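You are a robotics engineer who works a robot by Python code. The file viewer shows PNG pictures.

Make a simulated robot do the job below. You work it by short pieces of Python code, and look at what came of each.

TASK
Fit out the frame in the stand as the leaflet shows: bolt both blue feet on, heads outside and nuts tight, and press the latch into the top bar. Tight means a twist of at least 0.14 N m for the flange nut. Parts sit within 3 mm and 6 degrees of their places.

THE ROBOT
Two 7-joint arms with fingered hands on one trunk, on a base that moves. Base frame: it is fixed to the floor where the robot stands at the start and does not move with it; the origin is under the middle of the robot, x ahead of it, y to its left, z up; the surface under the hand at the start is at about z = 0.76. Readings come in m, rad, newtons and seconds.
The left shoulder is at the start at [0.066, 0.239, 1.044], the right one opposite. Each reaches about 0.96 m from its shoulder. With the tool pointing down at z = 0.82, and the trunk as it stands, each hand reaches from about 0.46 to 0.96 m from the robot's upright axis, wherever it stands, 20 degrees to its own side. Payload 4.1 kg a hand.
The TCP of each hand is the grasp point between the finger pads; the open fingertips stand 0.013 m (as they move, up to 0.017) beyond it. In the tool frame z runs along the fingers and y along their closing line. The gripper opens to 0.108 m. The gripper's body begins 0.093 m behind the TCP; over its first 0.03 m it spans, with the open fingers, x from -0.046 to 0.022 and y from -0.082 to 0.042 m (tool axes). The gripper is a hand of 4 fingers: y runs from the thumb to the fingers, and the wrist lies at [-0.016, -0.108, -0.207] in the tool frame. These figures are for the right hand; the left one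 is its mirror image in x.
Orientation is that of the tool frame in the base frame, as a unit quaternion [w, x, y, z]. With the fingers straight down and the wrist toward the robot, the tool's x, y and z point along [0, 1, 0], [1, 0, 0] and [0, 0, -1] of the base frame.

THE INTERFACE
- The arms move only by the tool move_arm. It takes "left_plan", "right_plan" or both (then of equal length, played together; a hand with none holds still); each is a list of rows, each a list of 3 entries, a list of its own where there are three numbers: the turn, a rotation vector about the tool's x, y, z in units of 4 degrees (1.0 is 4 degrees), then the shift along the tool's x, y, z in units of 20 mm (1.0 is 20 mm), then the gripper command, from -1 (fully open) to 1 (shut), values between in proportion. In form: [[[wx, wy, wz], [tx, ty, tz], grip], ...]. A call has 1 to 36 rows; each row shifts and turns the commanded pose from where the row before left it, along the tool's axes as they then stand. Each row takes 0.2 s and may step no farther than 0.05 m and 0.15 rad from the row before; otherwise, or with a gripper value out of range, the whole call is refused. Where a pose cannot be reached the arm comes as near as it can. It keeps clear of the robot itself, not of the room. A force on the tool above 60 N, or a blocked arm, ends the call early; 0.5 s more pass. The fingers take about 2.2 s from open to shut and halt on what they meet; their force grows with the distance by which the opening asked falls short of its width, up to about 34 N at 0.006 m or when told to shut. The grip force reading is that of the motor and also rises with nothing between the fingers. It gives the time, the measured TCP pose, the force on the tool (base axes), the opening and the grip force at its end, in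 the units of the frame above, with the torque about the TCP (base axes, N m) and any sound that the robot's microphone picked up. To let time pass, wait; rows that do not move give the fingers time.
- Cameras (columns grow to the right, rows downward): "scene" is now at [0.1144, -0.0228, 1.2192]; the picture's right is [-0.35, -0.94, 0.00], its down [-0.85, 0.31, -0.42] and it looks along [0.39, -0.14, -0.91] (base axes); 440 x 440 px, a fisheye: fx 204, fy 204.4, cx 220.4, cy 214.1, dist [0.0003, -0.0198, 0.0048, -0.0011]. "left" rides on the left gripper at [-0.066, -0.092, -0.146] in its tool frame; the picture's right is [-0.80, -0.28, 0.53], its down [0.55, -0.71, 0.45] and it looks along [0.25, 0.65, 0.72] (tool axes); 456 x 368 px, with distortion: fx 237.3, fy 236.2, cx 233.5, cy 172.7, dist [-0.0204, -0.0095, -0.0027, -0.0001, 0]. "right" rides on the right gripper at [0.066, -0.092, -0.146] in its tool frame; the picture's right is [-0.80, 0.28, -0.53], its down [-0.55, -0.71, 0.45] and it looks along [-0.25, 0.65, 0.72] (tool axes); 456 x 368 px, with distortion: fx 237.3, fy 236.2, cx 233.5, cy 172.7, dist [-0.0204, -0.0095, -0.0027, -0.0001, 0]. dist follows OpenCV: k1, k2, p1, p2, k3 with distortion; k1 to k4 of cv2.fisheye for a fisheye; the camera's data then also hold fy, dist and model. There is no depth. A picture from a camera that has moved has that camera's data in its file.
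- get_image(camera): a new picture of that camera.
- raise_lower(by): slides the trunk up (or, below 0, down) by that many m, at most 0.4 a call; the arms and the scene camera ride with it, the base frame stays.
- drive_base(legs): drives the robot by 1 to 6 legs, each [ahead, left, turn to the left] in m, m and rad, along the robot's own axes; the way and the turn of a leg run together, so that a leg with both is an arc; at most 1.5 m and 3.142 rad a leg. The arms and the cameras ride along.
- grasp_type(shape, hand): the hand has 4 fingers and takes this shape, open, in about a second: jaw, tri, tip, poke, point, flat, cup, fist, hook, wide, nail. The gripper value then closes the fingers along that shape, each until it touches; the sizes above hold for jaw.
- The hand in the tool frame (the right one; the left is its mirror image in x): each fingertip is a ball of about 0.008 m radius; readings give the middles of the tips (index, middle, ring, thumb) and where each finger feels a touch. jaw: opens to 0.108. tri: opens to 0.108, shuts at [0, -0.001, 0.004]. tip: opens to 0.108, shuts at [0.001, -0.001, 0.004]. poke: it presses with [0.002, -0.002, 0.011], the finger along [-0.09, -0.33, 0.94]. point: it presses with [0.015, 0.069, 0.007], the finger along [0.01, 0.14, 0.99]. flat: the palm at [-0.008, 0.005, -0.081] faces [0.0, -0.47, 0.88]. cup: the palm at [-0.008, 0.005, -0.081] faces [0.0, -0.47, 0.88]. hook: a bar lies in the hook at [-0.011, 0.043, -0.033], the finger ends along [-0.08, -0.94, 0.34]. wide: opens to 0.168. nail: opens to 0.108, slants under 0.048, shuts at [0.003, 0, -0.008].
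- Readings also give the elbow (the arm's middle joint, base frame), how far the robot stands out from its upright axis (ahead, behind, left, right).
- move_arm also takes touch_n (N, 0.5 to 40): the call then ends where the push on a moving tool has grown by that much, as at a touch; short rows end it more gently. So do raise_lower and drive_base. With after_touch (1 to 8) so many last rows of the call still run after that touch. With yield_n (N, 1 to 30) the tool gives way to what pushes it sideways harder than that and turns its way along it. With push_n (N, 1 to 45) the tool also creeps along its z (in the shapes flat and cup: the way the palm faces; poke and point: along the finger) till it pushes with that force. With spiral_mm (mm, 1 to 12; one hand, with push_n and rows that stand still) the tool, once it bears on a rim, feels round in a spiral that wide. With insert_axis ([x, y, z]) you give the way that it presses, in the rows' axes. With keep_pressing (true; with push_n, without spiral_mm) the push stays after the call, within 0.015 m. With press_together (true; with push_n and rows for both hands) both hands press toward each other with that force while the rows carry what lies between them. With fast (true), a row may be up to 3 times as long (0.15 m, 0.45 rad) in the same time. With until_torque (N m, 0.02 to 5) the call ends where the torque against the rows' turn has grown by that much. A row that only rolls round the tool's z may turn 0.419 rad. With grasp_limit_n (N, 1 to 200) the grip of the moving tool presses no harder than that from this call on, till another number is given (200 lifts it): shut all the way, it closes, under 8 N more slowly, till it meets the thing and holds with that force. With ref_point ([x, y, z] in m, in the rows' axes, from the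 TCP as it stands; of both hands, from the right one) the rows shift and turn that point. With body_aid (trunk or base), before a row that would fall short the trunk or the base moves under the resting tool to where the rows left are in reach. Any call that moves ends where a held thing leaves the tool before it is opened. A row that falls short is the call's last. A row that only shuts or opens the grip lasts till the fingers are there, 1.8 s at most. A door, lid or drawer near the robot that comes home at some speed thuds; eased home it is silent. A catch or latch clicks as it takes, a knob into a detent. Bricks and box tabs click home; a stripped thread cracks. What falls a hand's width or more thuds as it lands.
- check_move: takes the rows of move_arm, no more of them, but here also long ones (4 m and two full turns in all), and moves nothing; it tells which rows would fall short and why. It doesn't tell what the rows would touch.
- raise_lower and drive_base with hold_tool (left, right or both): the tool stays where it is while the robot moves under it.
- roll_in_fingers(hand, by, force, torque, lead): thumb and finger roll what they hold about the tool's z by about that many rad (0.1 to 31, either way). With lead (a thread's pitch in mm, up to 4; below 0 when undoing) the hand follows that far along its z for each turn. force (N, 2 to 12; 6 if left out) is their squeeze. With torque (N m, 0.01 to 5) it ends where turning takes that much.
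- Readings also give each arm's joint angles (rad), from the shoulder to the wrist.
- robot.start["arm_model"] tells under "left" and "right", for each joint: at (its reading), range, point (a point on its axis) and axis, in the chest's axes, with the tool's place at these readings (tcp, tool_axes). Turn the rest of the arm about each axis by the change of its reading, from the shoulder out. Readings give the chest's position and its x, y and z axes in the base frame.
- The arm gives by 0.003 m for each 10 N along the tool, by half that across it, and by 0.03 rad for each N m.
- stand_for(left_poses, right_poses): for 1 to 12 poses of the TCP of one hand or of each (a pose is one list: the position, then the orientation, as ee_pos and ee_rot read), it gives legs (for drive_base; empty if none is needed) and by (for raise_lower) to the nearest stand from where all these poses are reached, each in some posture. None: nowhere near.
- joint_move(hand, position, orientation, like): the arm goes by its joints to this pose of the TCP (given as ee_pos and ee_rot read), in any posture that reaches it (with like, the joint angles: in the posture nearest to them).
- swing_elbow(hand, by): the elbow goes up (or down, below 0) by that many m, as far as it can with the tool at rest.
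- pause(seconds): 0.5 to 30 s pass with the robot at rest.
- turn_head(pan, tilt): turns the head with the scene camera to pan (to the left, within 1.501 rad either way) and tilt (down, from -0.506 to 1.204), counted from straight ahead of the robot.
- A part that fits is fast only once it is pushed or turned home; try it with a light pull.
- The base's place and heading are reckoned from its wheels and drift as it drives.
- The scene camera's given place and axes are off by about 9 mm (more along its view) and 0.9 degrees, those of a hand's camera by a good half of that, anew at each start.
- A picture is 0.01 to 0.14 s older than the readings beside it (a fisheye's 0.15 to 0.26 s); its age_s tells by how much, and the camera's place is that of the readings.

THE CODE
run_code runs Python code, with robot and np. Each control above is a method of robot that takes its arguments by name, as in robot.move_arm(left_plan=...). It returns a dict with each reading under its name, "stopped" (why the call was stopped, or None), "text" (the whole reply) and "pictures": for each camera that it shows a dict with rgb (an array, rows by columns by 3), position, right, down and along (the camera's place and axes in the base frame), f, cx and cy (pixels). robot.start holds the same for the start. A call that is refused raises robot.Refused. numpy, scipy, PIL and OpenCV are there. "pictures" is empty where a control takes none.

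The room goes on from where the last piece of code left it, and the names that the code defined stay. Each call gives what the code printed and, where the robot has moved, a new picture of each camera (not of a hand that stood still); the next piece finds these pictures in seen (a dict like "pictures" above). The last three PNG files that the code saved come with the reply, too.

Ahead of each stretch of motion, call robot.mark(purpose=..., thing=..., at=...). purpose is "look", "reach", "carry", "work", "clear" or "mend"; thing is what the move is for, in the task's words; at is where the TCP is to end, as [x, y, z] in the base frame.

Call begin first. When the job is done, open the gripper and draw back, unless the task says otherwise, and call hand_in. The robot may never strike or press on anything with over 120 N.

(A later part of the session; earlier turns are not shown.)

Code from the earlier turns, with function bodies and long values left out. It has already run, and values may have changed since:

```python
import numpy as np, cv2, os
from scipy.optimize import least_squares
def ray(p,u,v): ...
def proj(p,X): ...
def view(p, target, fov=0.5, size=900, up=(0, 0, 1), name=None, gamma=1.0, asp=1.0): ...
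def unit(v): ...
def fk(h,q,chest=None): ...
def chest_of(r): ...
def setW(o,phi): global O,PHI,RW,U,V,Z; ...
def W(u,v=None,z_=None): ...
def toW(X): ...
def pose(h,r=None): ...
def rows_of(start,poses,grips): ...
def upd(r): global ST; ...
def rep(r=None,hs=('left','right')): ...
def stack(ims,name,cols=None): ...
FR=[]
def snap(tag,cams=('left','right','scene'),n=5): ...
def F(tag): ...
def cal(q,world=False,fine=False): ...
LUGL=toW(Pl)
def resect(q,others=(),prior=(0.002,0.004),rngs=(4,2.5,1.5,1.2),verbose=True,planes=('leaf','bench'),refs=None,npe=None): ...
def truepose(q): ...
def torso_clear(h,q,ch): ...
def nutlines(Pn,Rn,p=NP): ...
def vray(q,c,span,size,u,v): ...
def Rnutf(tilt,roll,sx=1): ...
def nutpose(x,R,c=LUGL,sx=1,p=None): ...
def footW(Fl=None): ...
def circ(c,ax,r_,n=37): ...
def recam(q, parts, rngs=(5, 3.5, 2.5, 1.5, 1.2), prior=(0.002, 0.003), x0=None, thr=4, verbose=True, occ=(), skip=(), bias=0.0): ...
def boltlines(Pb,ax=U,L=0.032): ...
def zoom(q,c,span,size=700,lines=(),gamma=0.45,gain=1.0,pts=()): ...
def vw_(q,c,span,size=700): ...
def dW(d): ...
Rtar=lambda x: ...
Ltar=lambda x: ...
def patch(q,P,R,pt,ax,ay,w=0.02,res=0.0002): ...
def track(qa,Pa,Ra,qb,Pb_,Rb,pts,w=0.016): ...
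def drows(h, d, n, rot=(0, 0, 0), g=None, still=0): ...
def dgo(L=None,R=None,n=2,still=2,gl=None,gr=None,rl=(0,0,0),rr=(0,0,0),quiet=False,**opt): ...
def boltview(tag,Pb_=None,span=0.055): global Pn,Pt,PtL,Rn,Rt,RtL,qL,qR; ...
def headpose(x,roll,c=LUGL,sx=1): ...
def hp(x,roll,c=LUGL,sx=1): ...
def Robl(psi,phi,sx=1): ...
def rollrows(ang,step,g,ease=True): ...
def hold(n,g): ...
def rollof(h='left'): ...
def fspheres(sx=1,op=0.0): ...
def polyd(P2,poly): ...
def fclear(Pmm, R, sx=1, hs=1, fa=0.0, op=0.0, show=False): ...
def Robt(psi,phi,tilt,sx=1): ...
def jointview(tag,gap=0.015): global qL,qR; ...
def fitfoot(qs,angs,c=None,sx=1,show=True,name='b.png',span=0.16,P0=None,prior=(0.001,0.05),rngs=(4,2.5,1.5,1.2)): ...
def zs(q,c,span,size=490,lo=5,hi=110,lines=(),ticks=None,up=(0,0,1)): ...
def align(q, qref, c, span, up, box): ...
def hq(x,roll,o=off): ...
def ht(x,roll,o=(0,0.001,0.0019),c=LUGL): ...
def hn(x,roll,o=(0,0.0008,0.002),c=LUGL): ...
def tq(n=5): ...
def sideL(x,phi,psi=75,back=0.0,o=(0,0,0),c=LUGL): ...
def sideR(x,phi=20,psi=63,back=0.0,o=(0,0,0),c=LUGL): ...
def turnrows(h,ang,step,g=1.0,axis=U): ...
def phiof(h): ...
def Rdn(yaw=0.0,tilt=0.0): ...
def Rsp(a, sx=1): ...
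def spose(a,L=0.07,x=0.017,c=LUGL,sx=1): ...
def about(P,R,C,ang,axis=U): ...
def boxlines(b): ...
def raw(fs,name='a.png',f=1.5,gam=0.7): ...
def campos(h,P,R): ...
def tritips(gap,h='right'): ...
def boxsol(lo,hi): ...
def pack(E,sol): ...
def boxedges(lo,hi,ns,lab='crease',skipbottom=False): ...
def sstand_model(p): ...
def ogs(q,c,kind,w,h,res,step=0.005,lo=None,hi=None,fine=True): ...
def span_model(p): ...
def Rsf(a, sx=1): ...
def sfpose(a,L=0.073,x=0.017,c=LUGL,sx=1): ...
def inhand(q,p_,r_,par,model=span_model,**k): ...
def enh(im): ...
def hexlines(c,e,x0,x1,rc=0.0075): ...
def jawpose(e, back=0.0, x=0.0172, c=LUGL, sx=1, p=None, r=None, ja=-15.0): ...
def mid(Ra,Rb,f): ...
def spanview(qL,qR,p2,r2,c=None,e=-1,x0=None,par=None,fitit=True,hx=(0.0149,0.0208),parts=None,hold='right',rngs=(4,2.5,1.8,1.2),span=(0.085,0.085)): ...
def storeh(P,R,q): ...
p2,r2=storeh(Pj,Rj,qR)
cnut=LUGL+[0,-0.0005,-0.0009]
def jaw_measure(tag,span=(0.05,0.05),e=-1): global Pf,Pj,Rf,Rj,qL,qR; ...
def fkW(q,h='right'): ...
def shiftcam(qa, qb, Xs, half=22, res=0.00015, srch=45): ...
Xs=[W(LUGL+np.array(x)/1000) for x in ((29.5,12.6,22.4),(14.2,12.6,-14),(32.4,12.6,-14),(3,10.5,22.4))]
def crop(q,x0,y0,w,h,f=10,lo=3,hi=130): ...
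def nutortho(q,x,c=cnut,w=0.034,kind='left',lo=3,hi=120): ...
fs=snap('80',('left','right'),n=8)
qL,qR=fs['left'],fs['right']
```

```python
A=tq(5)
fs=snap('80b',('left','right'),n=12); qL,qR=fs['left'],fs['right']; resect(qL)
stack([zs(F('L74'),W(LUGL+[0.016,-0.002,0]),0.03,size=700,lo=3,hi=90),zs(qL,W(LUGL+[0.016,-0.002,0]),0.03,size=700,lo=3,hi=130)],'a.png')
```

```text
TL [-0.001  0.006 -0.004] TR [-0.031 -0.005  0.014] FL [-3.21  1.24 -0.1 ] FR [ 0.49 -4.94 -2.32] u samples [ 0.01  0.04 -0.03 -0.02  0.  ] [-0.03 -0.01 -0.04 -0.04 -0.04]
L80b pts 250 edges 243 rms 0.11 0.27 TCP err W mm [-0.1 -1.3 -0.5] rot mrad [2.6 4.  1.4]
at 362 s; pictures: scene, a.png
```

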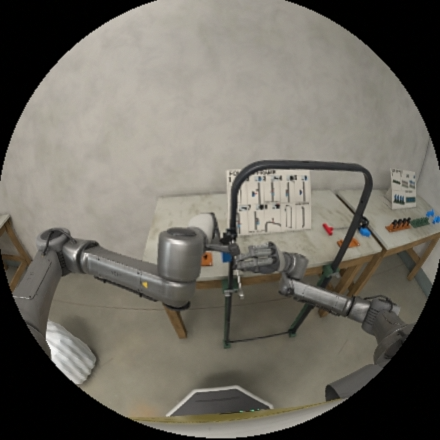

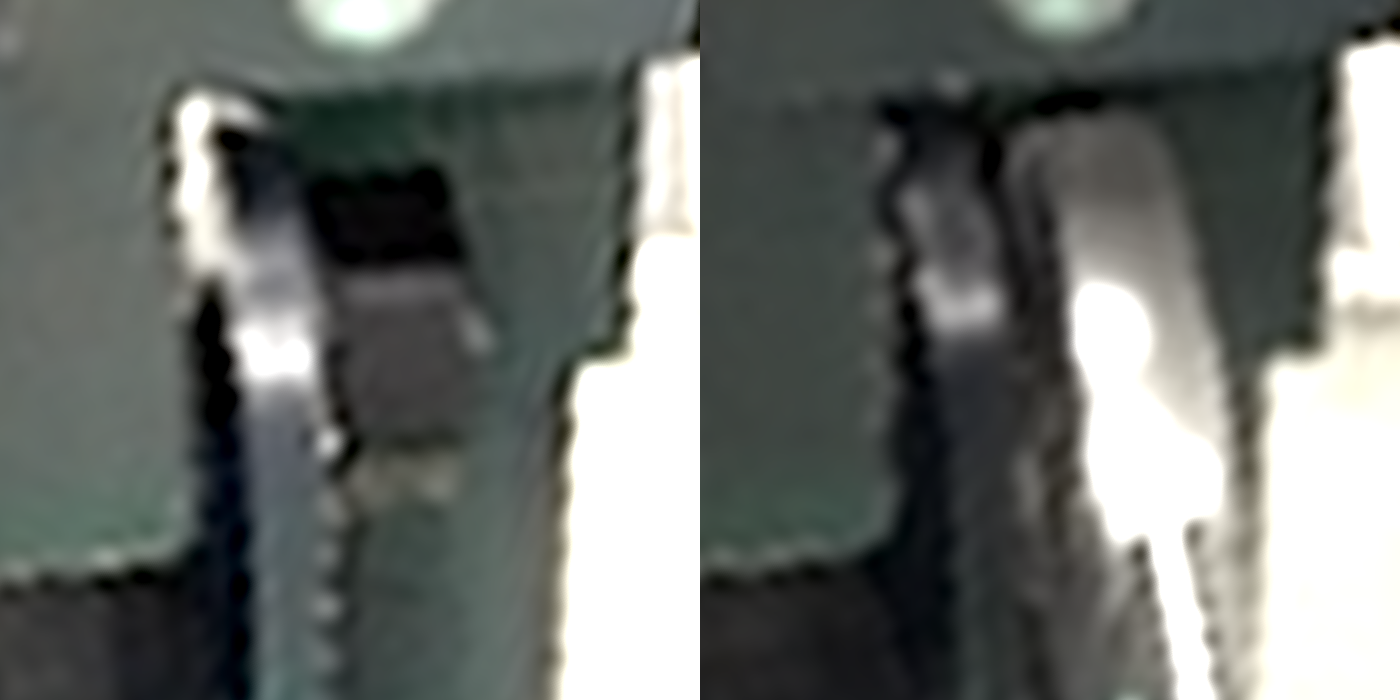

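```python
robot.mark(purpose='mend',thing='spanner',at=(pose('right')[0]+dW([0.002,-0.006,-0.0027])).tolist())
rows=drows('right',[0.0005,-0.005,-0.0022],2)+drows('right',[0.0022,-0.002,-0.0005],1,still=3)
r=upd(robot.move_arm(right_plan=rows)); rep(hs=('right',))
fs=snap('81',('left','right'),n=10); qL,qR=fs['left'],fs['right']; resect(qL); print((fkW(qR)[0]*1000).round(1))
def fixcam(qb,qa,Xs,half=30,res=0.00015,srch=45):
    # refine qb['e'] (turn only) so that world patches seen in qa fall in the same places
    qb['e']=qa['e'].copy()
    for it in range(2):
        XX=[];M=[]
        for X in Xs:
            d=np.linalg.norm(X-qa['position']); n=2*(half+srch)+1
            va=view(cal(qa,fine=True),X,res*(2*half+1)/d,2*half+1); vb=view(cal(qb,fine=True),X,res*n/d,n)
            c=cv2.matchTemplate(vb['rgb'].mean(2).astype(np.float32),va['rgb'].mean(2).astype(np.float32),cv2.TM_CCOEFF_NORMED); yy,xx=np.unravel_index(c.argmax(),c.shape)
            if c.max()>0.85: XX.append(X); M.append(proj(cal(qb,fine=True),vb['position']+d*ray(vb,vb['cx']+xx-srch,vb['cy']+yy-srch)))
        e0=qb['e'].copy()
        def res_(x):
            qb['e']=np.r_[x,e0[3:]]; return np.r_[(np.atleast_2d(proj(cal(qb,fine=True),np.array(XX)))-np.array(M)).ravel()/0.2,(x-e0[:3])/0.0015]
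        s=least_squares(res_,e0[:3],x_scale=1e-3); qb['e']=np.r_[s.x,e0[3:]]
    print(len(XX),'patches; true TCP',(toW(truepose(qb)[0])*1000).round(1))
fixcam(qR,F('R77'),Xs[:3])
stack([zs(qL,W(LUGL+[0.016,-0.002,0]),0.03,size=480,lo=3,hi=130),nutortho(qR,0.0206),nutortho(qR,0.0206,hi=40)],'a.png',3)
```

```text
t 363.8 stopped: None
  right W [ 0.0017 -0.1063  0.9792] z [-1.    -0.008 -0.004] y [-0.001 -0.296  0.955] F [ 0.2  0.1 -0.9] T [ 0.04 -0.02  0.01] gap 0.0084 gf 11.1 q [0.394, 0.796, -0.831, 1.669, 0.003, 1.264, 0.716]
  * left_mean force [-3.33, -0.58, -0.15]
  * left_touch [[-0.0025, 0.0068, 0.0039], None, None, [-0.0017, -0.005, 0.0028]]
  * right_mean force [0.5, -0.19, -0.74]
  * right_touch [[0.01, 0.0052, 0.0037], [-0.0088, 0.0049, 0.0038], None, [-0.0001, -0.0084, 0.0029]]
  * right joints allow a turn about the tool's z of [4.887, -4.538]
L81 pts 271 edges 240 rms 0.11 0.27 TCP err W mm [-0.1 -1.  -0.1] rot mrad [0.6 3.3 2.1]
[   1.6 -108.5  980.2]
3 patches; true TCP [   2.9 -107.3  979.5]
at 364 s; pictures: scene, right, a.png
```

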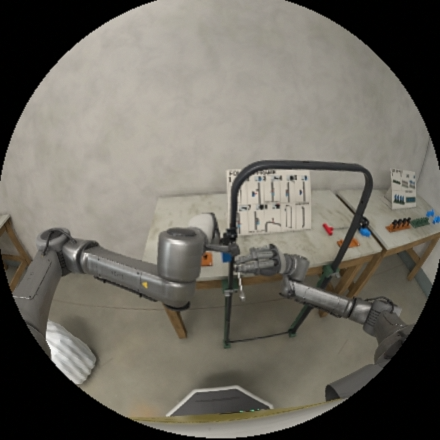

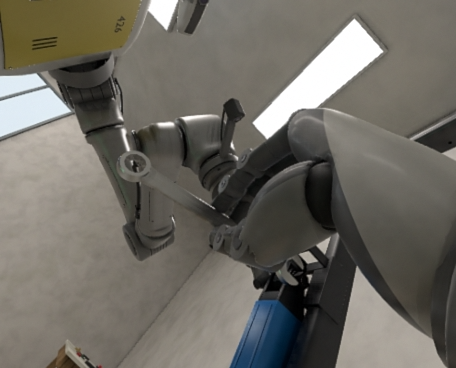

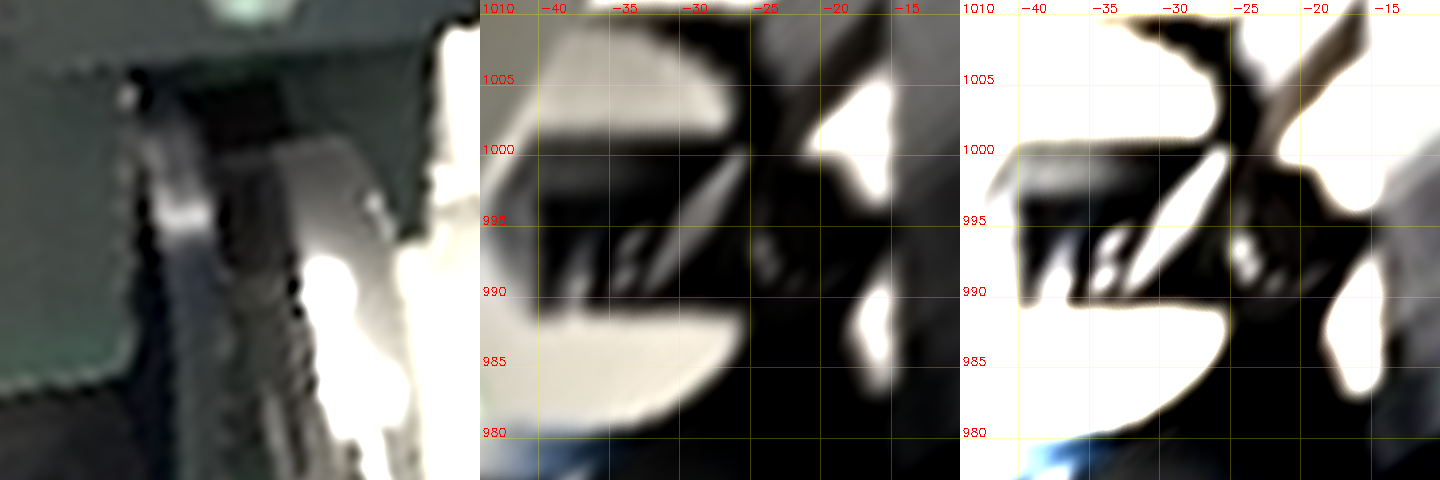

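```python
robot.mark(purpose='carry',thing='spanner',at=(pose('right')[0]+dW([-0.0005,0.014,0])).tolist())
dgo(R=[-0.0005,0.014,0.0002],n=8,still=2,touch_n=4)
def jawlook(tag,x=0.0216):
    global qL,qR
    fs=snap(tag,('left','right'),n=10); qL,qR=fs['left'],fs['right']; resect(qL); print('fk',(fkW(qR)[0]*1000).round(1))
    try: fixcam(qR,F('R77'),Xs[:3])
    except Exception as ex: print('no patches'); qR['e']=F('R77')['e'].copy()
    stack([zs(qL,W(LUGL+[0.012,-0.002,0]),0.045,size=480,lo=3,hi=130),nutortho(qR,x),nutortho(qR,x,hi=40)],'a.png',3)
jawlook('82')
```

```text
t 365.6 stopped: stopped in row 6 (right hand): the force on the tool changed by as much as was asked; the commanded pose now lies on the row's line, as far along as the tool got
  right W [ 0.0029 -0.0994  0.9812] z [-1.    -0.01  -0.004] y [-0.001 -0.294  0.956] F [-0.3 -1.9 -1.5] T [0.   0.   0.01] gap 0.0084 gf 11.0 q [0.408, 0.792, -0.831, 1.649, 0.009, 1.272, 0.721]
  * left_touch [[-0.0015, 0.0073, 0.0042], None, None, [-0.0029, -0.0044, 0.0037]]
  * right_touch [[0.0103, 0.0048, 0.0035], [-0.0091, 0.0049, 0.0033], None, [-0.0007, -0.0076, 0.0037]]
  * right joints allow a turn about the tool's z of [4.887, -4.538]
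  * stopped in row 6 (right hand) the force on the tool changed by as much as was asked; the commanded pose now lies on the row's line, as far along as the tool got
L82 pts 257 edges 237 rms 0.12 0.27 TCP err W mm [-1.3 -0.6  0.8] rot mrad [2.  2.2 2.4]
fk [   2.8 -101.6  981.5]
3 patches; true TCP [   3.4 -102.1  980.7]
at 366 s; pictures: scene, right, a.png
```

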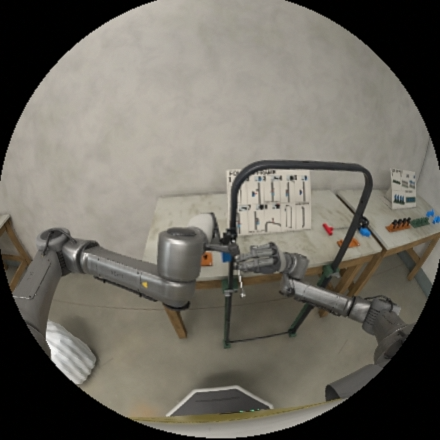

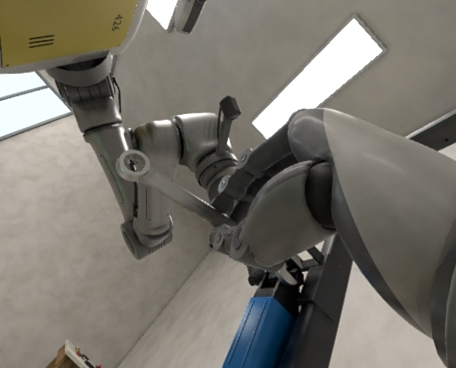

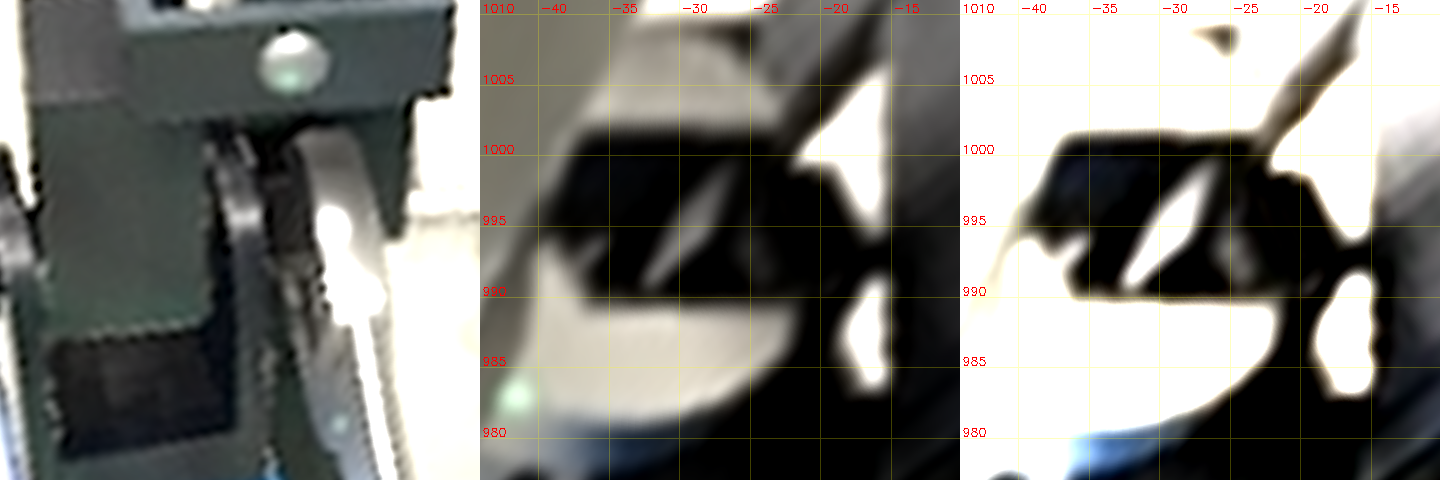

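```python
dT=np.array([-0.966,-0.26,0.0]); refJ=p2+0.008*dT
rows=[[[0,0,0.25],[0,0,0],1.0]]*8+hold(3,1.0)
robot.mark(purpose='work',thing='spanner onto the nut',at=(pose('right')[0]+dW([0,0.01,0.01])).tolist())
try:
    r=upd(robot.move_arm(right_plan=rows,ref_point=refJ.tolist(),push_n=3,insert_axis=dT.tolist())); rep()
    jawlook('83')
except robot.Refused as ex: print('refused',ex)
```

```text
t 368.3 stopped: None
  left W [-0.0502 -0.0225  0.9993] z [ 0.306  0.345 -0.887] y [-0.005  0.933  0.361] F [-12.4   2.9   2.3] T [-0.01  0.04  0.05] gap 0.0015 gf 0.1 q [1.234, 0.623, -1.388, 2.316, 0.215, -1.611, 1.943]
  right W [ 0.0019 -0.1011  0.9911] z [-1.    -0.008 -0.003] y [-0.002 -0.16   0.987] F [-0.9 -3.5 -1. ] T [0. 0. 0.] gap 0.0084 gf 10.7 q [0.377, 0.815, -0.824, 1.726, 0.072, 1.176, 0.801]
  * left_mean force [-12.1, -0.11, 0.63]
  * left_touch [[-0.0062, 0.0041, 0.005], None, None, [-0.007, -0.0021, 0.0047]]
  * right_mean force [0.78, -4.55, -0.99]
  * right_touch [[0.0101, 0.0045, 0.0049], [-0.0088, 0.005, 0.0036], None, [-0.0005, -0.0079, 0.0024]]
  * right joints allow a turn about the tool's z of [4.712, -4.712]
L83 pts 246 edges 242 rms 0.11 0.27 TCP err W mm [ 0.1 -1.  -0.6] rot mrad [0.5 3.9 1.1]
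fk [   1.6 -103.7  992.8]
3 patches; true TCP [   2.6 -103.6  991.5]
at 368 s; pictures: scene, right, left, a.png
```

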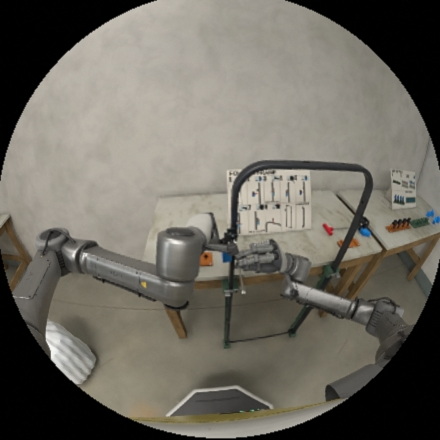

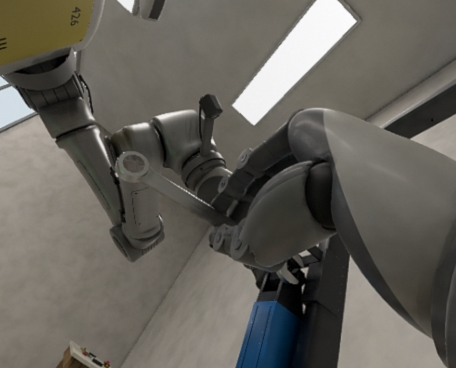

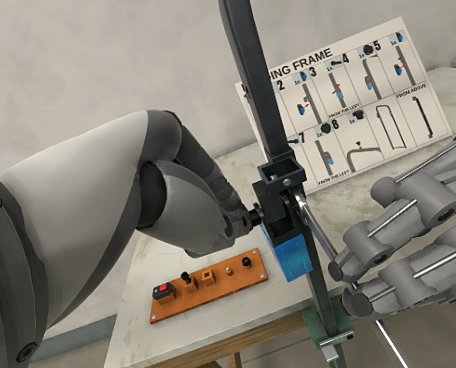

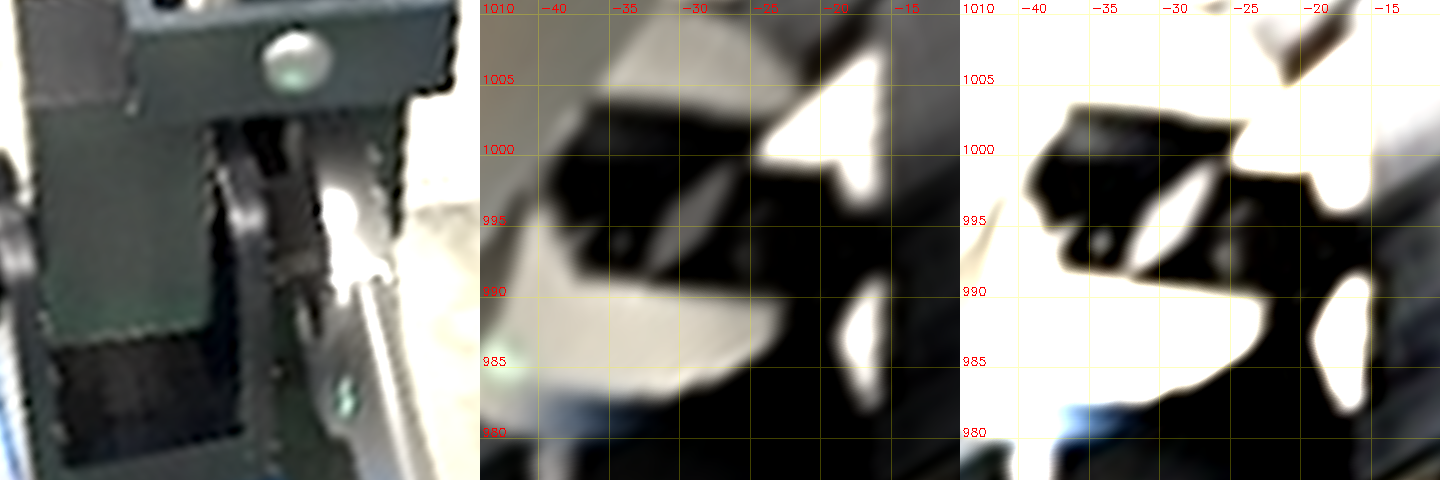

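```python
robot.mark(purpose='mend',thing='spanner',at=(pose('right')[0]+dW([-0.0015,-0.004,-0.006])).tolist())
def jrows(d,de=0.0,n=1,still=0,h='right',ref=None,sx=1):
    # shift d (W) of the jaw and turn de (deg, handle up) about the jaw
    P,R=pose(h); C=P+R@(p2 if ref is None else ref); ps=[]
    for k in range(1,n+1):
        P_,R_=about(P,R,C,-np.radians(de)*k/n); ps.append((P_+dW(d)*k/n,R_))
    return rows_of((P,R),ps,[1.0]*n)+hold(still,1.0)
rows=jrows([0,-0.0045,-0.0003],0,2)+jrows([-0.0016,0,-0.0016],-3,2,still=3,ref=p2+0.0105*dT)
r=upd(robot.move_arm(right_plan=rows)); rep()
jawlook('84',x=0.021)
```

```text
t 370.9 stopped: None
  left W [-0.0481 -0.0245  0.9976] z [ 0.302  0.341 -0.89 ] y [-0.003  0.934  0.357] F [-9.1  0.6 -0.2] T [ 0.02 -0.   -0.01] gap 0.0004 gf 24.4 q [1.234, 0.621, -1.389, 2.316, 0.215, -1.613, 1.944]
  right W [ 0.0013 -0.1052  0.9843] z [-1.    -0.009 -0.004] y [-0.002 -0.208  0.978] F [0.  0.1 0.5] T [0.06 0.01 0.  ] gap 0.0087 gf 11.1 q [0.375, 0.806, -0.826, 1.71, 0.044, 1.204, 0.766]
  * left_mean force [-9.78, -0.75, 0.03]
  * right_mean force [-0.08, -0.28, -0.38]
  * right_touch [[0.0099, 0.0043, 0.0037], [-0.0096, 0.0044, 0.0039], None, [0.0006, -0.0075, 0.0024]]
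  * right joints allow a turn about the tool's z of [4.712, -4.712]
L84 pts 260 edges 240 rms 0.12 0.24 TCP err W mm [-0.8  0.2  0.4] rot mrad [ 2.4 -0.7 -0.1]
fk [   0.5 -107.4  986.2]
3 patches; true TCP [   1.3 -107.4  984.9]
at 371 s; pictures: scene, right, a.png
```

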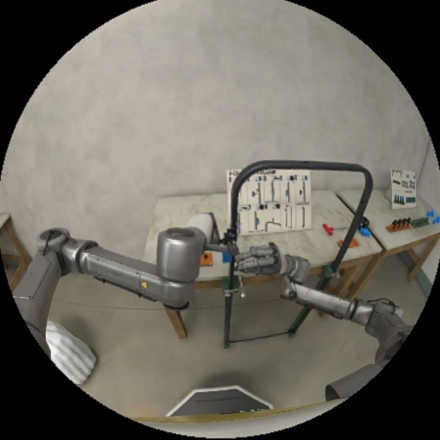

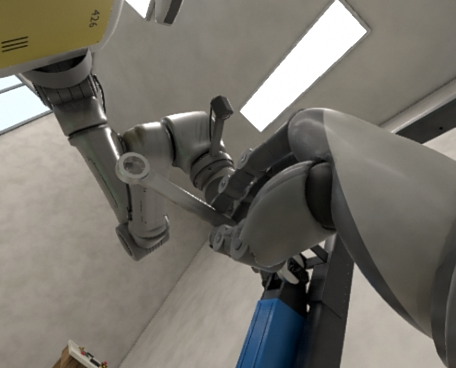

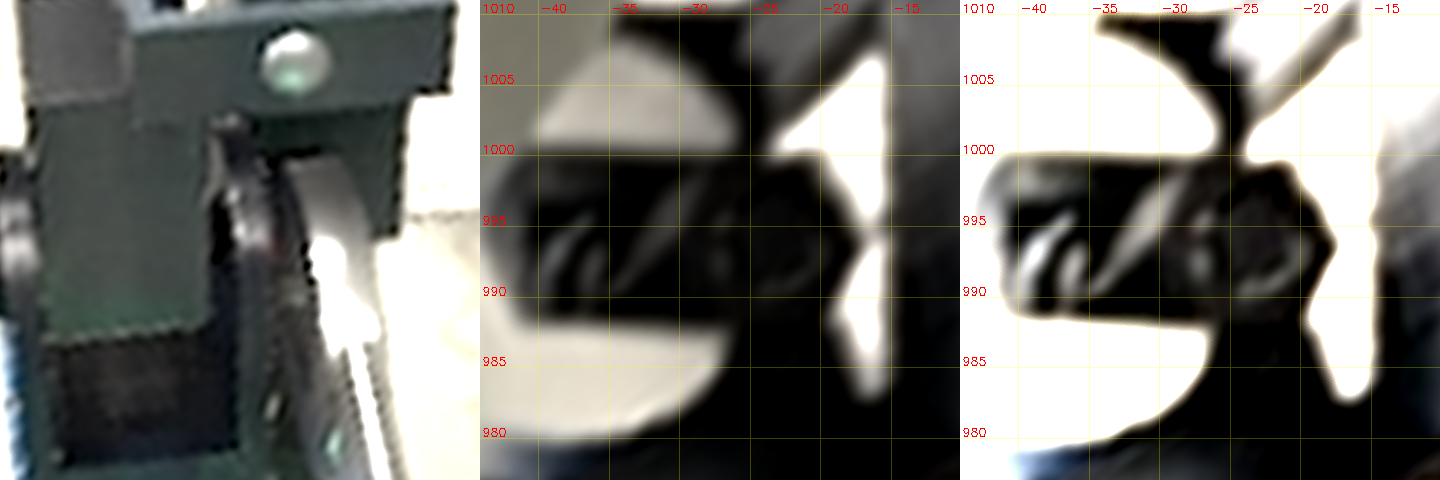

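```python
robot.mark(purpose='work',thing='spanner onto the nut',at=(pose('right')[0]+dW([0,0.012,0])).tolist())
r=upd(robot.move_arm(right_plan=jrows([0,0.004,-0.0004],0,3,still=3))); rep(hs=('right',))
jawlook('85',x=0.021)
```

```text
t 372.6 stopped: None
  right W [ 0.0006 -0.1015  0.987 ] z [-1.    -0.009 -0.004] y [-0.002 -0.208  0.978] F [ 0.5 -1.9 -0.3] T [ 0.08 -0.01 -0.01] gap 0.0087 gf 11.3 q [0.384, 0.803, -0.827, 1.698, 0.045, 1.208, 0.771]
  * left_mean force [-10.93, -3.15, 0.85]
  * right_mean force [0.33, -1.96, -0.34]
  * right_touch [[0.0099, 0.005, 0.0035], [-0.0096, 0.005, 0.0034], None, [0.0003, -0.0079, 0.0025]]
  * right joints allow a turn about the tool's z of [4.712, -4.712]
L85 pts 253 edges 246 rms 0.11 0.25 TCP err W mm [-1.3 -0.3  0.7] rot mrad [-0.   2.9 -0.6]
fk [   0.1 -104.3  986.8]
3 patches; true TCP [  -0.1 -103.7  986.4]
at 373 s; pictures: scene, right, a.png
```

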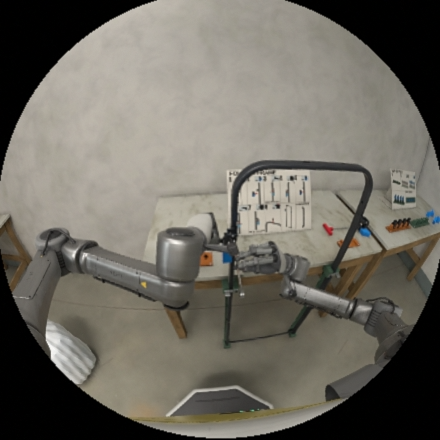

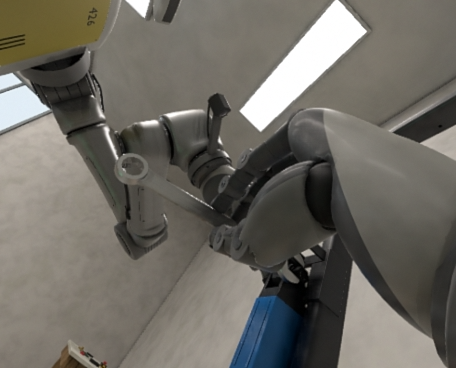

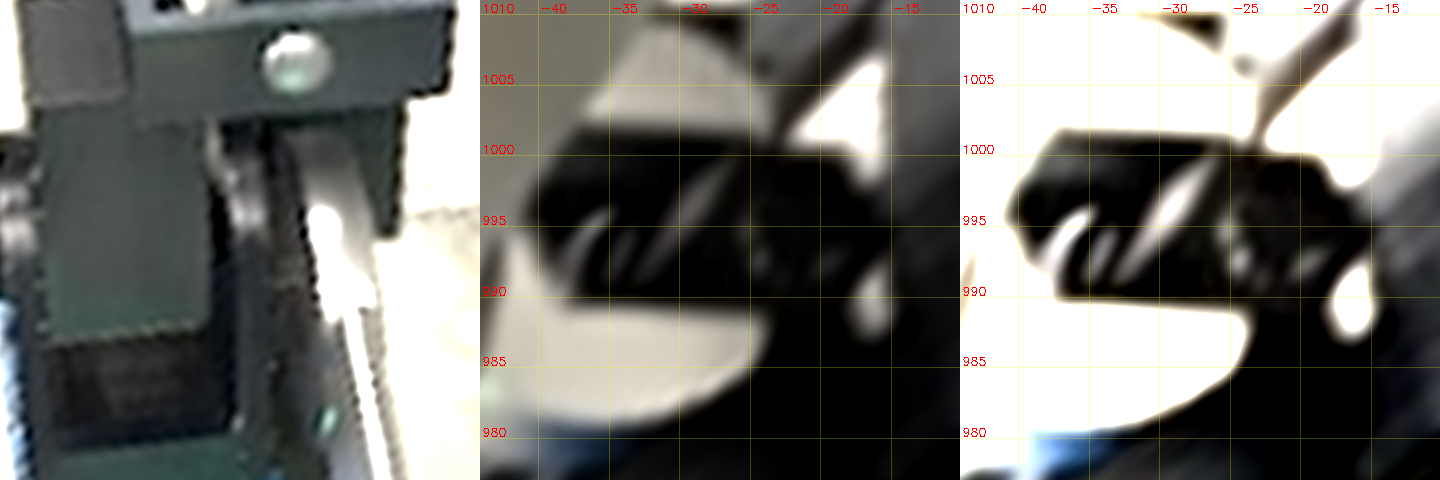

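```python
refJ=p2+0.0125*dT
rows=[[[0,0,0.3],[0,0,0],1.0]]*12+hold(3,1.0)
r=upd(robot.move_arm(right_plan=rows,ref_point=refJ.tolist(),push_n=2,insert_axis=dT.tolist())); rep()
jawlook('86',x=0.021)
```

```text
t 376.1 stopped: None
  left W [-0.0483 -0.0245  0.9984] z [ 0.306  0.345 -0.887] y [-0.005  0.933  0.361] F [-11.7  -0.5   1.8] T [-0.03  0.01  0.05] gap 0.0004 gf 24.1 q [1.234, 0.623, -1.388, 2.318, 0.216, -1.611, 1.943]
  right W [-0.001  -0.1023  1.0062] z [-1.    -0.009 -0.005] y [-0.005  0.036  0.999] F [ 0.3 -2.2 -0.7] T [0.06 0.03 0.02] gap 0.0095 gf 10.9 q [0.337, 0.845, -0.808, 1.836, 0.159, 1.019, 0.908]
  * left_mean force [-11.23, -2.29, 0.65]
  * right_mean force [0.84, -3.25, -0.08]
  * right_touch [[0.0086, 0.0053, 0.0036], [-0.0086, 0.0054, 0.0039], None, [0.0001, -0.0089, 0.003]]
  * right joints allow a turn about the tool's z of [2.618, -5.061]
L86 pts 237 edges 244 rms 0.12 0.26 TCP err W mm [-1.3 -0.5  0.9] rot mrad [-0.2  3.1 -0.3]
fk [   0.9 -103.  1008.3]
1 patches; true TCP [   0.9 -103.5 1006.4]
at 376 s; pictures: scene, right, a.png
```

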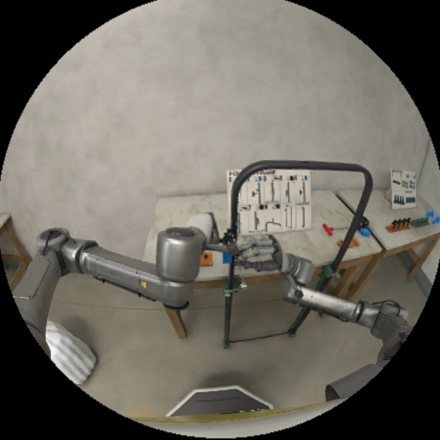

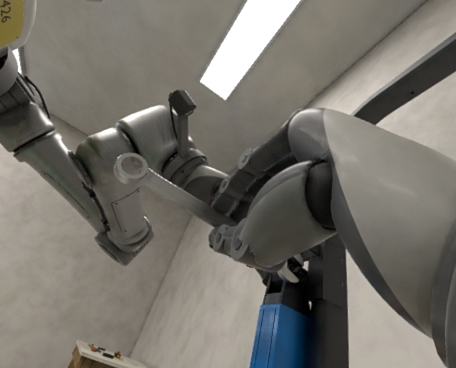

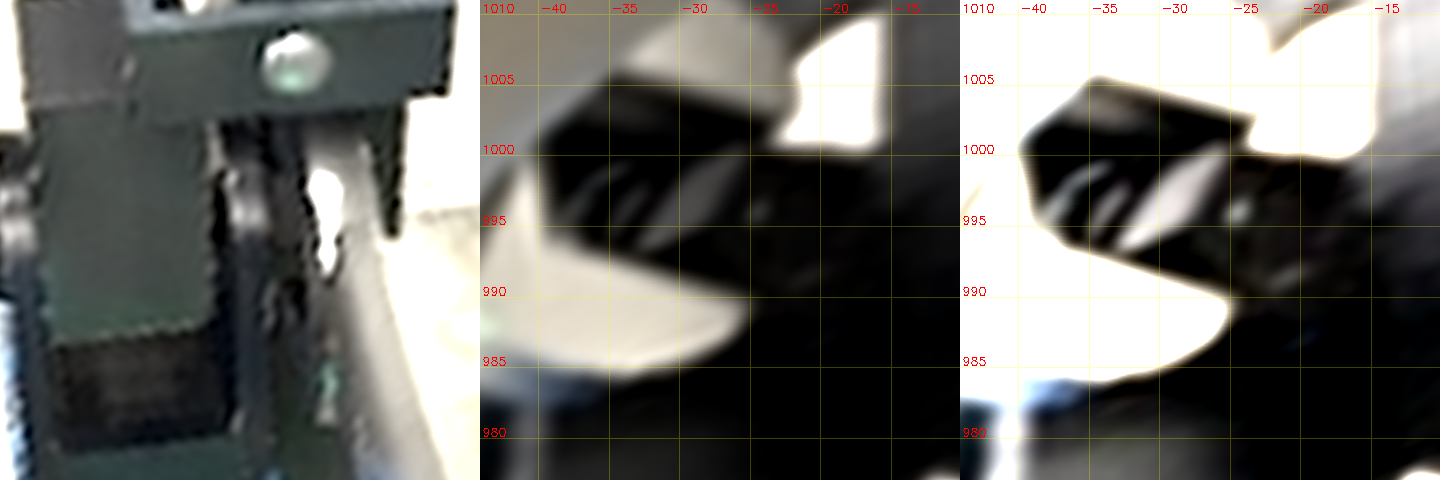

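```python
def jdir():
    R=pose('right')[1]; d=RW.T@R@dT; d[0]=0; d=unit(d); return d,np.array([0,-d[2],d[1]])
d_,n_=jdir(); print(d_,n_)
r=upd(robot.move_arm(right_plan=jrows(-0.0028*d_-0.0024*n_+[-0.0004,0,0],0,3,still=4))); rep(hs=('right',))
jawlook('87',x=0.021)
```

```text
[ 0.      0.9555 -0.295 ] [0.     0.295  0.9555]
t 378.0 stopped: None
  right W [-0.0005 -0.1063  1.0064] z [-1.    -0.008 -0.004] y [-0.004  0.037  0.999] F [-0.4 -0.5 -0.8] T [ 0.04 -0.05 -0.03] gap 0.0089 gf 10.9 q [0.328, 0.845, -0.808, 1.845, 0.155, 1.016, 0.904]
  * left_mean force [-10.94, -2.86, 0.94]
  * right_mean force [0.1, -0.24, -0.76]
  * right_touch [[0.0093, 0.0056, 0.0039], [-0.0091, 0.0057, 0.0036], None, [-0.0001, -0.0082, 0.0032]]
  * right joints allow a turn about the tool's z of [2.618, -5.061]
L87 pts 240 edges 243 rms 0.11 0.25 TCP err W mm [-1.3 -0.5  0.8] rot mrad [-0.4  3.  -0.5]
fk [   0.1 -106.7 1006.8]
1 patches; true TCP [   0.5 -106.4 1005.8]
at 378 s; pictures: scene, a.png
```

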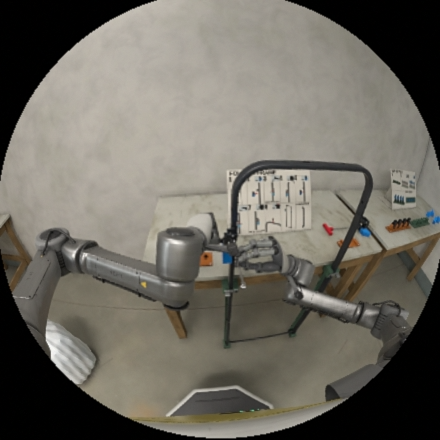

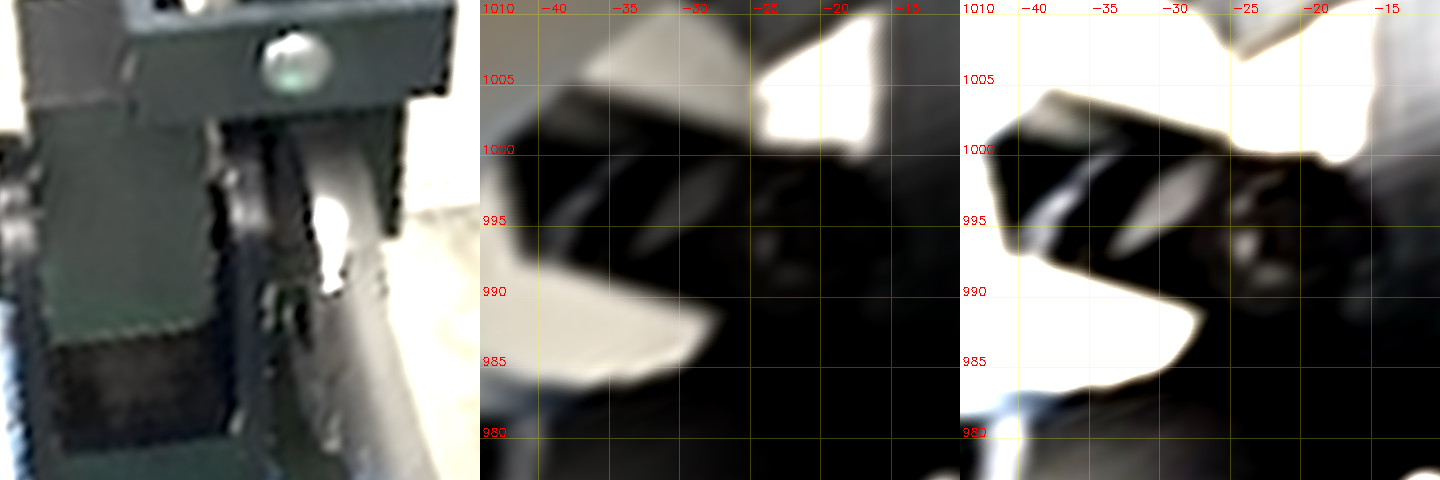

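```python
rows=jrows([0,0.0027,0.0003],0,2,still=1)+jrows([0,0,-0.0028],0,2,still=4)
r=upd(robot.move_arm(right_plan=rows)); rep(hs=('right',))
jawlook('88',x=0.021)
```

```text
t 380.3 stopped: None
  right W [-0.0004 -0.1023  1.0032] z [-1.    -0.01  -0.004] y [-0.004  0.035  0.999] F [-0.6 -2.8 -0.5] T [ 0.07  0.01 -0.02] gap 0.0089 gf 11.0 q [0.335, 0.841, -0.812, 1.833, 0.155, 1.023, 0.904]
  * left_mean force [-11.07, -2.11, 0.46]
  * right_mean force [0.52, -2.25, -0.1]
  * right_touch [[0.0089, 0.005, 0.0041], [-0.0088, 0.0052, 0.004], None, [-0.0002, -0.0076, 0.0034]]
  * right joints allow a turn about the tool's z of [4.363, -5.061]
L88 pts 239 edges 241 rms 0.12 0.25 TCP err W mm [-1.3 -0.5  0.9] rot mrad [-0.4  3.2 -0.2]
fk [  -0.4 -104.4 1005.5]
1 patches; true TCP [   0.2 -103.7 1003.8]
at 380 s; pictures: scene, a.png
```

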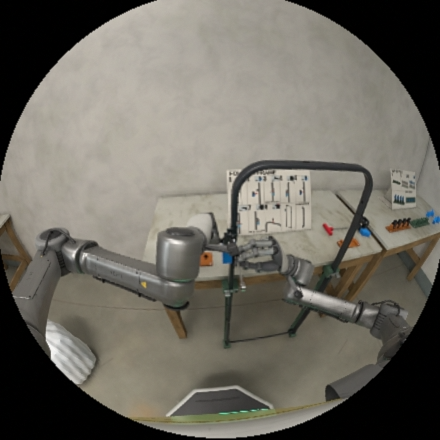

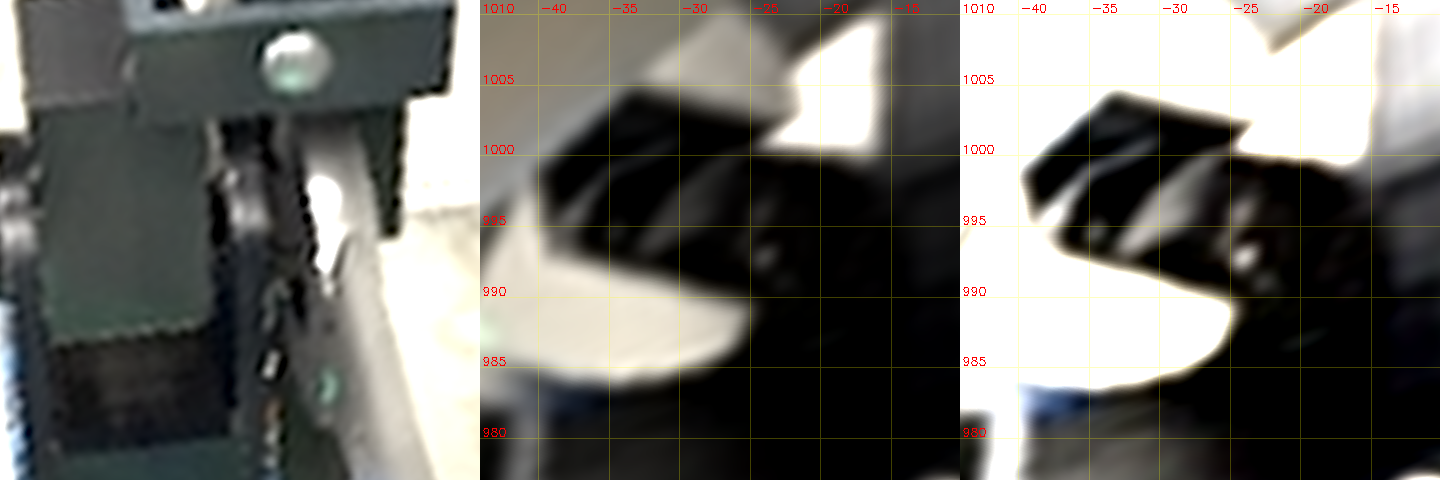

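```python
nT=np.array([-0.26,0.966,0.]); refU=p2+0.0105*dT+0.0066*nT
rows=jrows([0,-0.0005,-0.0018],-15.5,11,still=4,ref=refU)
r=upd(robot.move_arm(right_plan=rows)); rep(hs=('right',))
jawlook('89',x=0.021)
```

```text
t 383.8 stopped: None
  right W [ 0.0007 -0.1009  0.9781] z [-1.    -0.004 -0.009] y [-0.008 -0.226  0.974] F [ 0.3 -1.6  0. ] T [0.06 0.   0.  ] gap 0.01 gf 11.1 q [0.387, 0.796, -0.831, 1.676, 0.03, 1.229, 0.757]
  * left_mean force [-11.41, -1.99, 0.63]
  * right_mean force [0.21, -1.3, -0.27]
  * right_touch [[0.009, 0.0055, 0.0043], [-0.0082, 0.0061, 0.0045], None, [0.0014, -0.0084, 0.0035]]
  * right joints allow a turn about the tool's z of [4.712, -4.712]
L89 pts 259 edges 243 rms 0.13 0.25 TCP err W mm [-1.3 -0.3  0.9] rot mrad [-0.4  3.2 -0.4]
fk [   0.8 -103.   980.7]
3 patches; true TCP [   0.7 -103.   979.5]
at 384 s; pictures: scene, right, a.png
```

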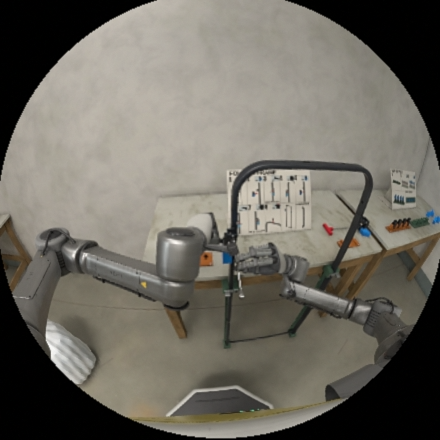

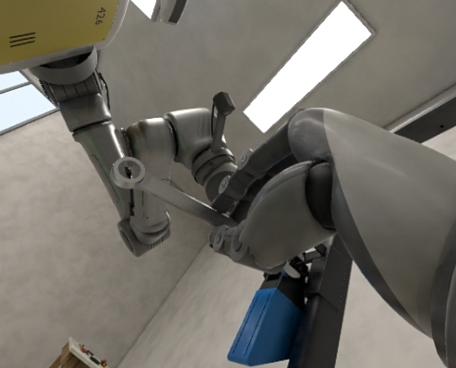

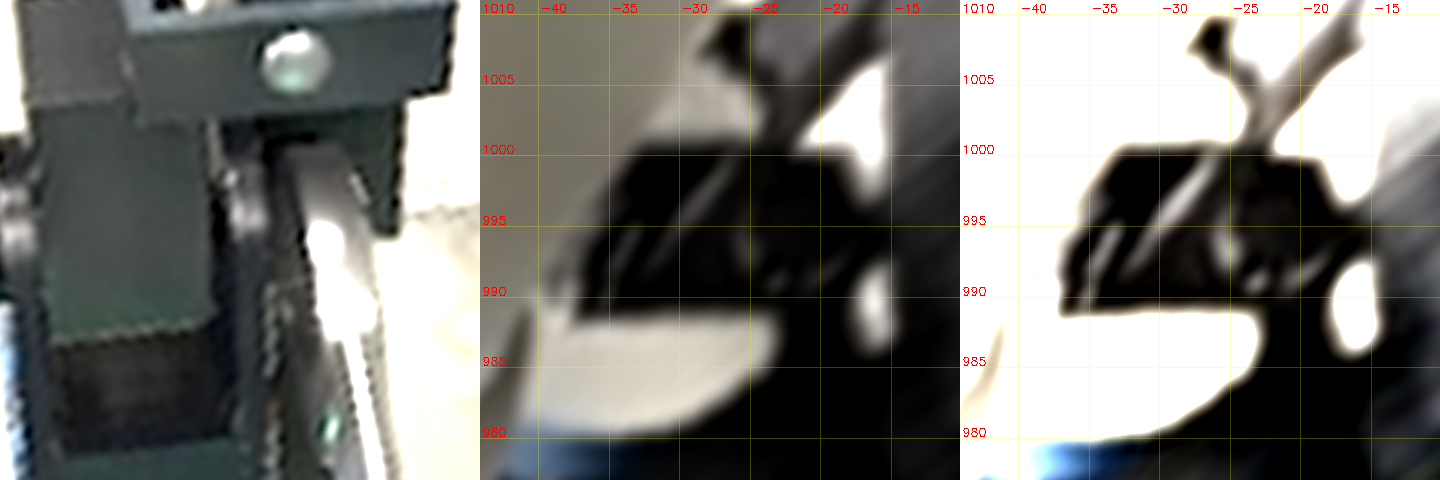

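```python
for q in FR:
    if q['cam']=='right' and q['stand']>=1 and 'st' in q:
        s=q['st']; t=s.get('right_touch')
        if t and t[0] and t[3] and 26<=int(''.join(c for c in q['tag'][1:] if c.isdigit()))<=62:
            print(q['tag'],s['right_finger_gap'],s['right_grip_force'],t[0],t[3],round(1000*np.linalg.norm(np.array(t[0])-t[3]),1))
```

```text
R29 0.0153 10.4 [-0.0004, 0.009, 0.0047] [0.0021, -0.0066, 0.0039] 15.8
R30 0.0153 9.5 [-0.0005, 0.0087, 0.0031] [0.0022, -0.0063, 0.0033] 15.2
R31 0.0152 10.0 [0.0004, 0.0091, 0.0041] [0.0012, -0.0042, 0.0029] 13.4
R32 0.0148 9.9 [-0.0005, 0.0078, 0.0041] [0.0025, -0.0047, 0.003] 12.9
R33 0.0148 10.3 [-0.0004, 0.0082, 0.0035] [0.0017, -0.0048, 0.003] 13.2
R33b 0.0148 10.3 [-0.0004, 0.0082, 0.0035] [0.0017, -0.0048, 0.003] 13.2
R34 0.0143 9.7 [-0.0001, 0.0083, 0.0035] [0.0023, -0.0056, 0.0031] 14.1
R35 0.0143 10.5 [0.0007, 0.0083, 0.0037] [0.0023, -0.006, 0.0039] 14.4
R36 0.0143 10.2 [0.0005, 0.0086, 0.0032] [0.0021, -0.0068, 0.0036] 15.5
R37 0.0135 10.0 [0.0018, 0.0078, 0.0037] [0.0018, -0.0064, 0.0039] 14.2
R38 0.0135 10.1 [0.0008, 0.0077, 0.0033] [0.0013, -0.0059, 0.0033] 13.6
R39 0.0135 10.0 [0.0013, 0.0072, 0.0027] [0.0012, -0.0045, 0.0032] 11.7
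R40 0.0134 10.1 [0.0006, 0.0082, 0.0031] [0.0012, -0.0046, 0.0022] 12.8
R41 0.0141 9.6 [0.0011, 0.0082, 0.0027] [0.0012, -0.0047, 0.0028] 12.9
R42 0.0143 10.1 [0.0011, 0.0085, 0.0029] [0.0023, -0.0066, 0.0029] 15.1
R43 0.0137 6.3 [0.0008, 0.009, 0.0045] [-0.0003, -0.0041, 0.0023] 13.3
R44 0.0114 6.1 [0.0014, 0.0097, 0.0037] [0.0027, -0.0067, 0.0058] 16.6
R45 0.0118 2.9 [0.0005, 0.0085, 0.0041] [0.0017, -0.0044, 0.0029] 13.0
R45b 0.0118 2.9 [0.0005, 0.0085, 0.0041] [0.0017, -0.0044, 0.0029] 13.0
R46 0.0088 18.2 [0.001, 0.0089, 0.005] [0.0006, -0.005, 0.0018] 14.3
R46b 0.0088 18.2 [0.001, 0.0089, 0.005] [0.0006, -0.005, 0.0018] 14.3
R47 0.0071 18.5 [0.001, 0.0084, 0.0035] [0.0013, -0.0041, 0.0028] 12.5
R48 0.0068 17.2 [0.001, 0.0091, 0.0041] [0.0015, -0.0037, 0.0029] 12.9
R49 0.0089 18.6 [0.0015, 0.008, 0.0035] [0.0008, -0.0068, 0.0044] 14.8
R50 0.0077 20.2 [0.001, 0.0085, 0.0033] [0.0014, -0.0059, 0.0028] 14.4
R51 0.0077 20.1 [0.0005, 0.008, 0.0039] [0.0015, -0.0056, 0.0027] 13.7
R52 0.0077 19.7 [0.0007, 0.0078, 0.0042] [0.0019, -0.0053, 0.0031] 13.2
R53 0.0092 17.1 [0.0032, 0.007, 0.0038] [0.0037, -0.0055, 0.0041] 12.5
R53b 0.0092 17.1 [0.0032, 0.007, 0.0038] [0.0037, -0.0055, 0.0041] 12.5
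R58 0.0137 17.7 [0.001, 0.0067, 0.0034] [0.0012, -0.0063, 0.0031] 13.0
R59 0.0106 19.5 [0.0018, 0.0079, 0.0047] [0.0016, -0.0061, 0.0027] 14.1
R60 0.0108 20.4 [0.002, 0.0082, 0.0042] [0.0017, -0.0055, 0.003] 13.8
R61 0.0107 19.9 [0.0013, 0.0071, 0.004] [0.0025, -0.0052, 0.003] 12.4
R62 0.0098 4.8 [0.0033, 0.0073, 0.0096] [0.0014, -0.0053, 0.0059] 13.3
at 384 s; pictures: none, as the robot has not moved
```

```python
def wiggle(amp,cyc,de=0.0,ref=None,per=2,end=3,first=1):
    seq=[first*amp]
    for k in range(2*cyc-1): seq.append(-seq[-1])
    seq.append(0.); cur=0.; rows=[]; steps=[]
    for s in seq:
        n=max(1,int(round(abs(s-cur)/amp*per/2+0.01))); steps+=[(s-cur)/n]*n; cur=s
    for st_ in steps: rows.append([[0,0,de/len(steps)/4.],(nT*st_/0.02).tolist(),1.0])
    return rows+hold(end,1.0)
r=upd(robot.move_arm(right_plan=jrows([0,-0.0012,0.0022],0,1,still=1)))
rows=wiggle(0.003,3,de=4.,per=3); print(len(rows))
r=upd(robot.move_arm(right_plan=rows,ref_point=refJ.tolist(),push_n=1,insert_axis=dT.tolist())); rep(hs=('right',))
jawlook('90',x=0.021)
```

```text
22
t 389.6 stopped: None
  right W [ 0.0012 -0.1022  0.9866] z [-1.    -0.008 -0.008] y [-0.007 -0.16   0.987] F [-0.2  0.   0.2] T [-0.02  0.02  0.  ] gap 0.0093 gf 11.1 q [0.374, 0.81, -0.824, 1.717, 0.061, 1.178, 0.801]
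  * left_mean force [-11.28, -2.29, 0.04]
  * right_mean force [0.16, -1.72, -0.6]
  * right_touch [[0.0103, 0.0056, 0.0039], [-0.009, 0.0059, 0.0041], None, [0.0, -0.0084, 0.0022]]
  * right joints allow a turn about the tool's z of [4.712, -4.712]
L90 pts 243 edges 240 rms 0.11 0.26 TCP err W mm [-1.2 -0.3  0.9] rot mrad [ 3.7  1.1 -1.9]
fk [   2.2 -104.3  987.9]
3 patches; true TCP [   1.4 -104.   986.8]
at 390 s; pictures: scene, right, a.png
```

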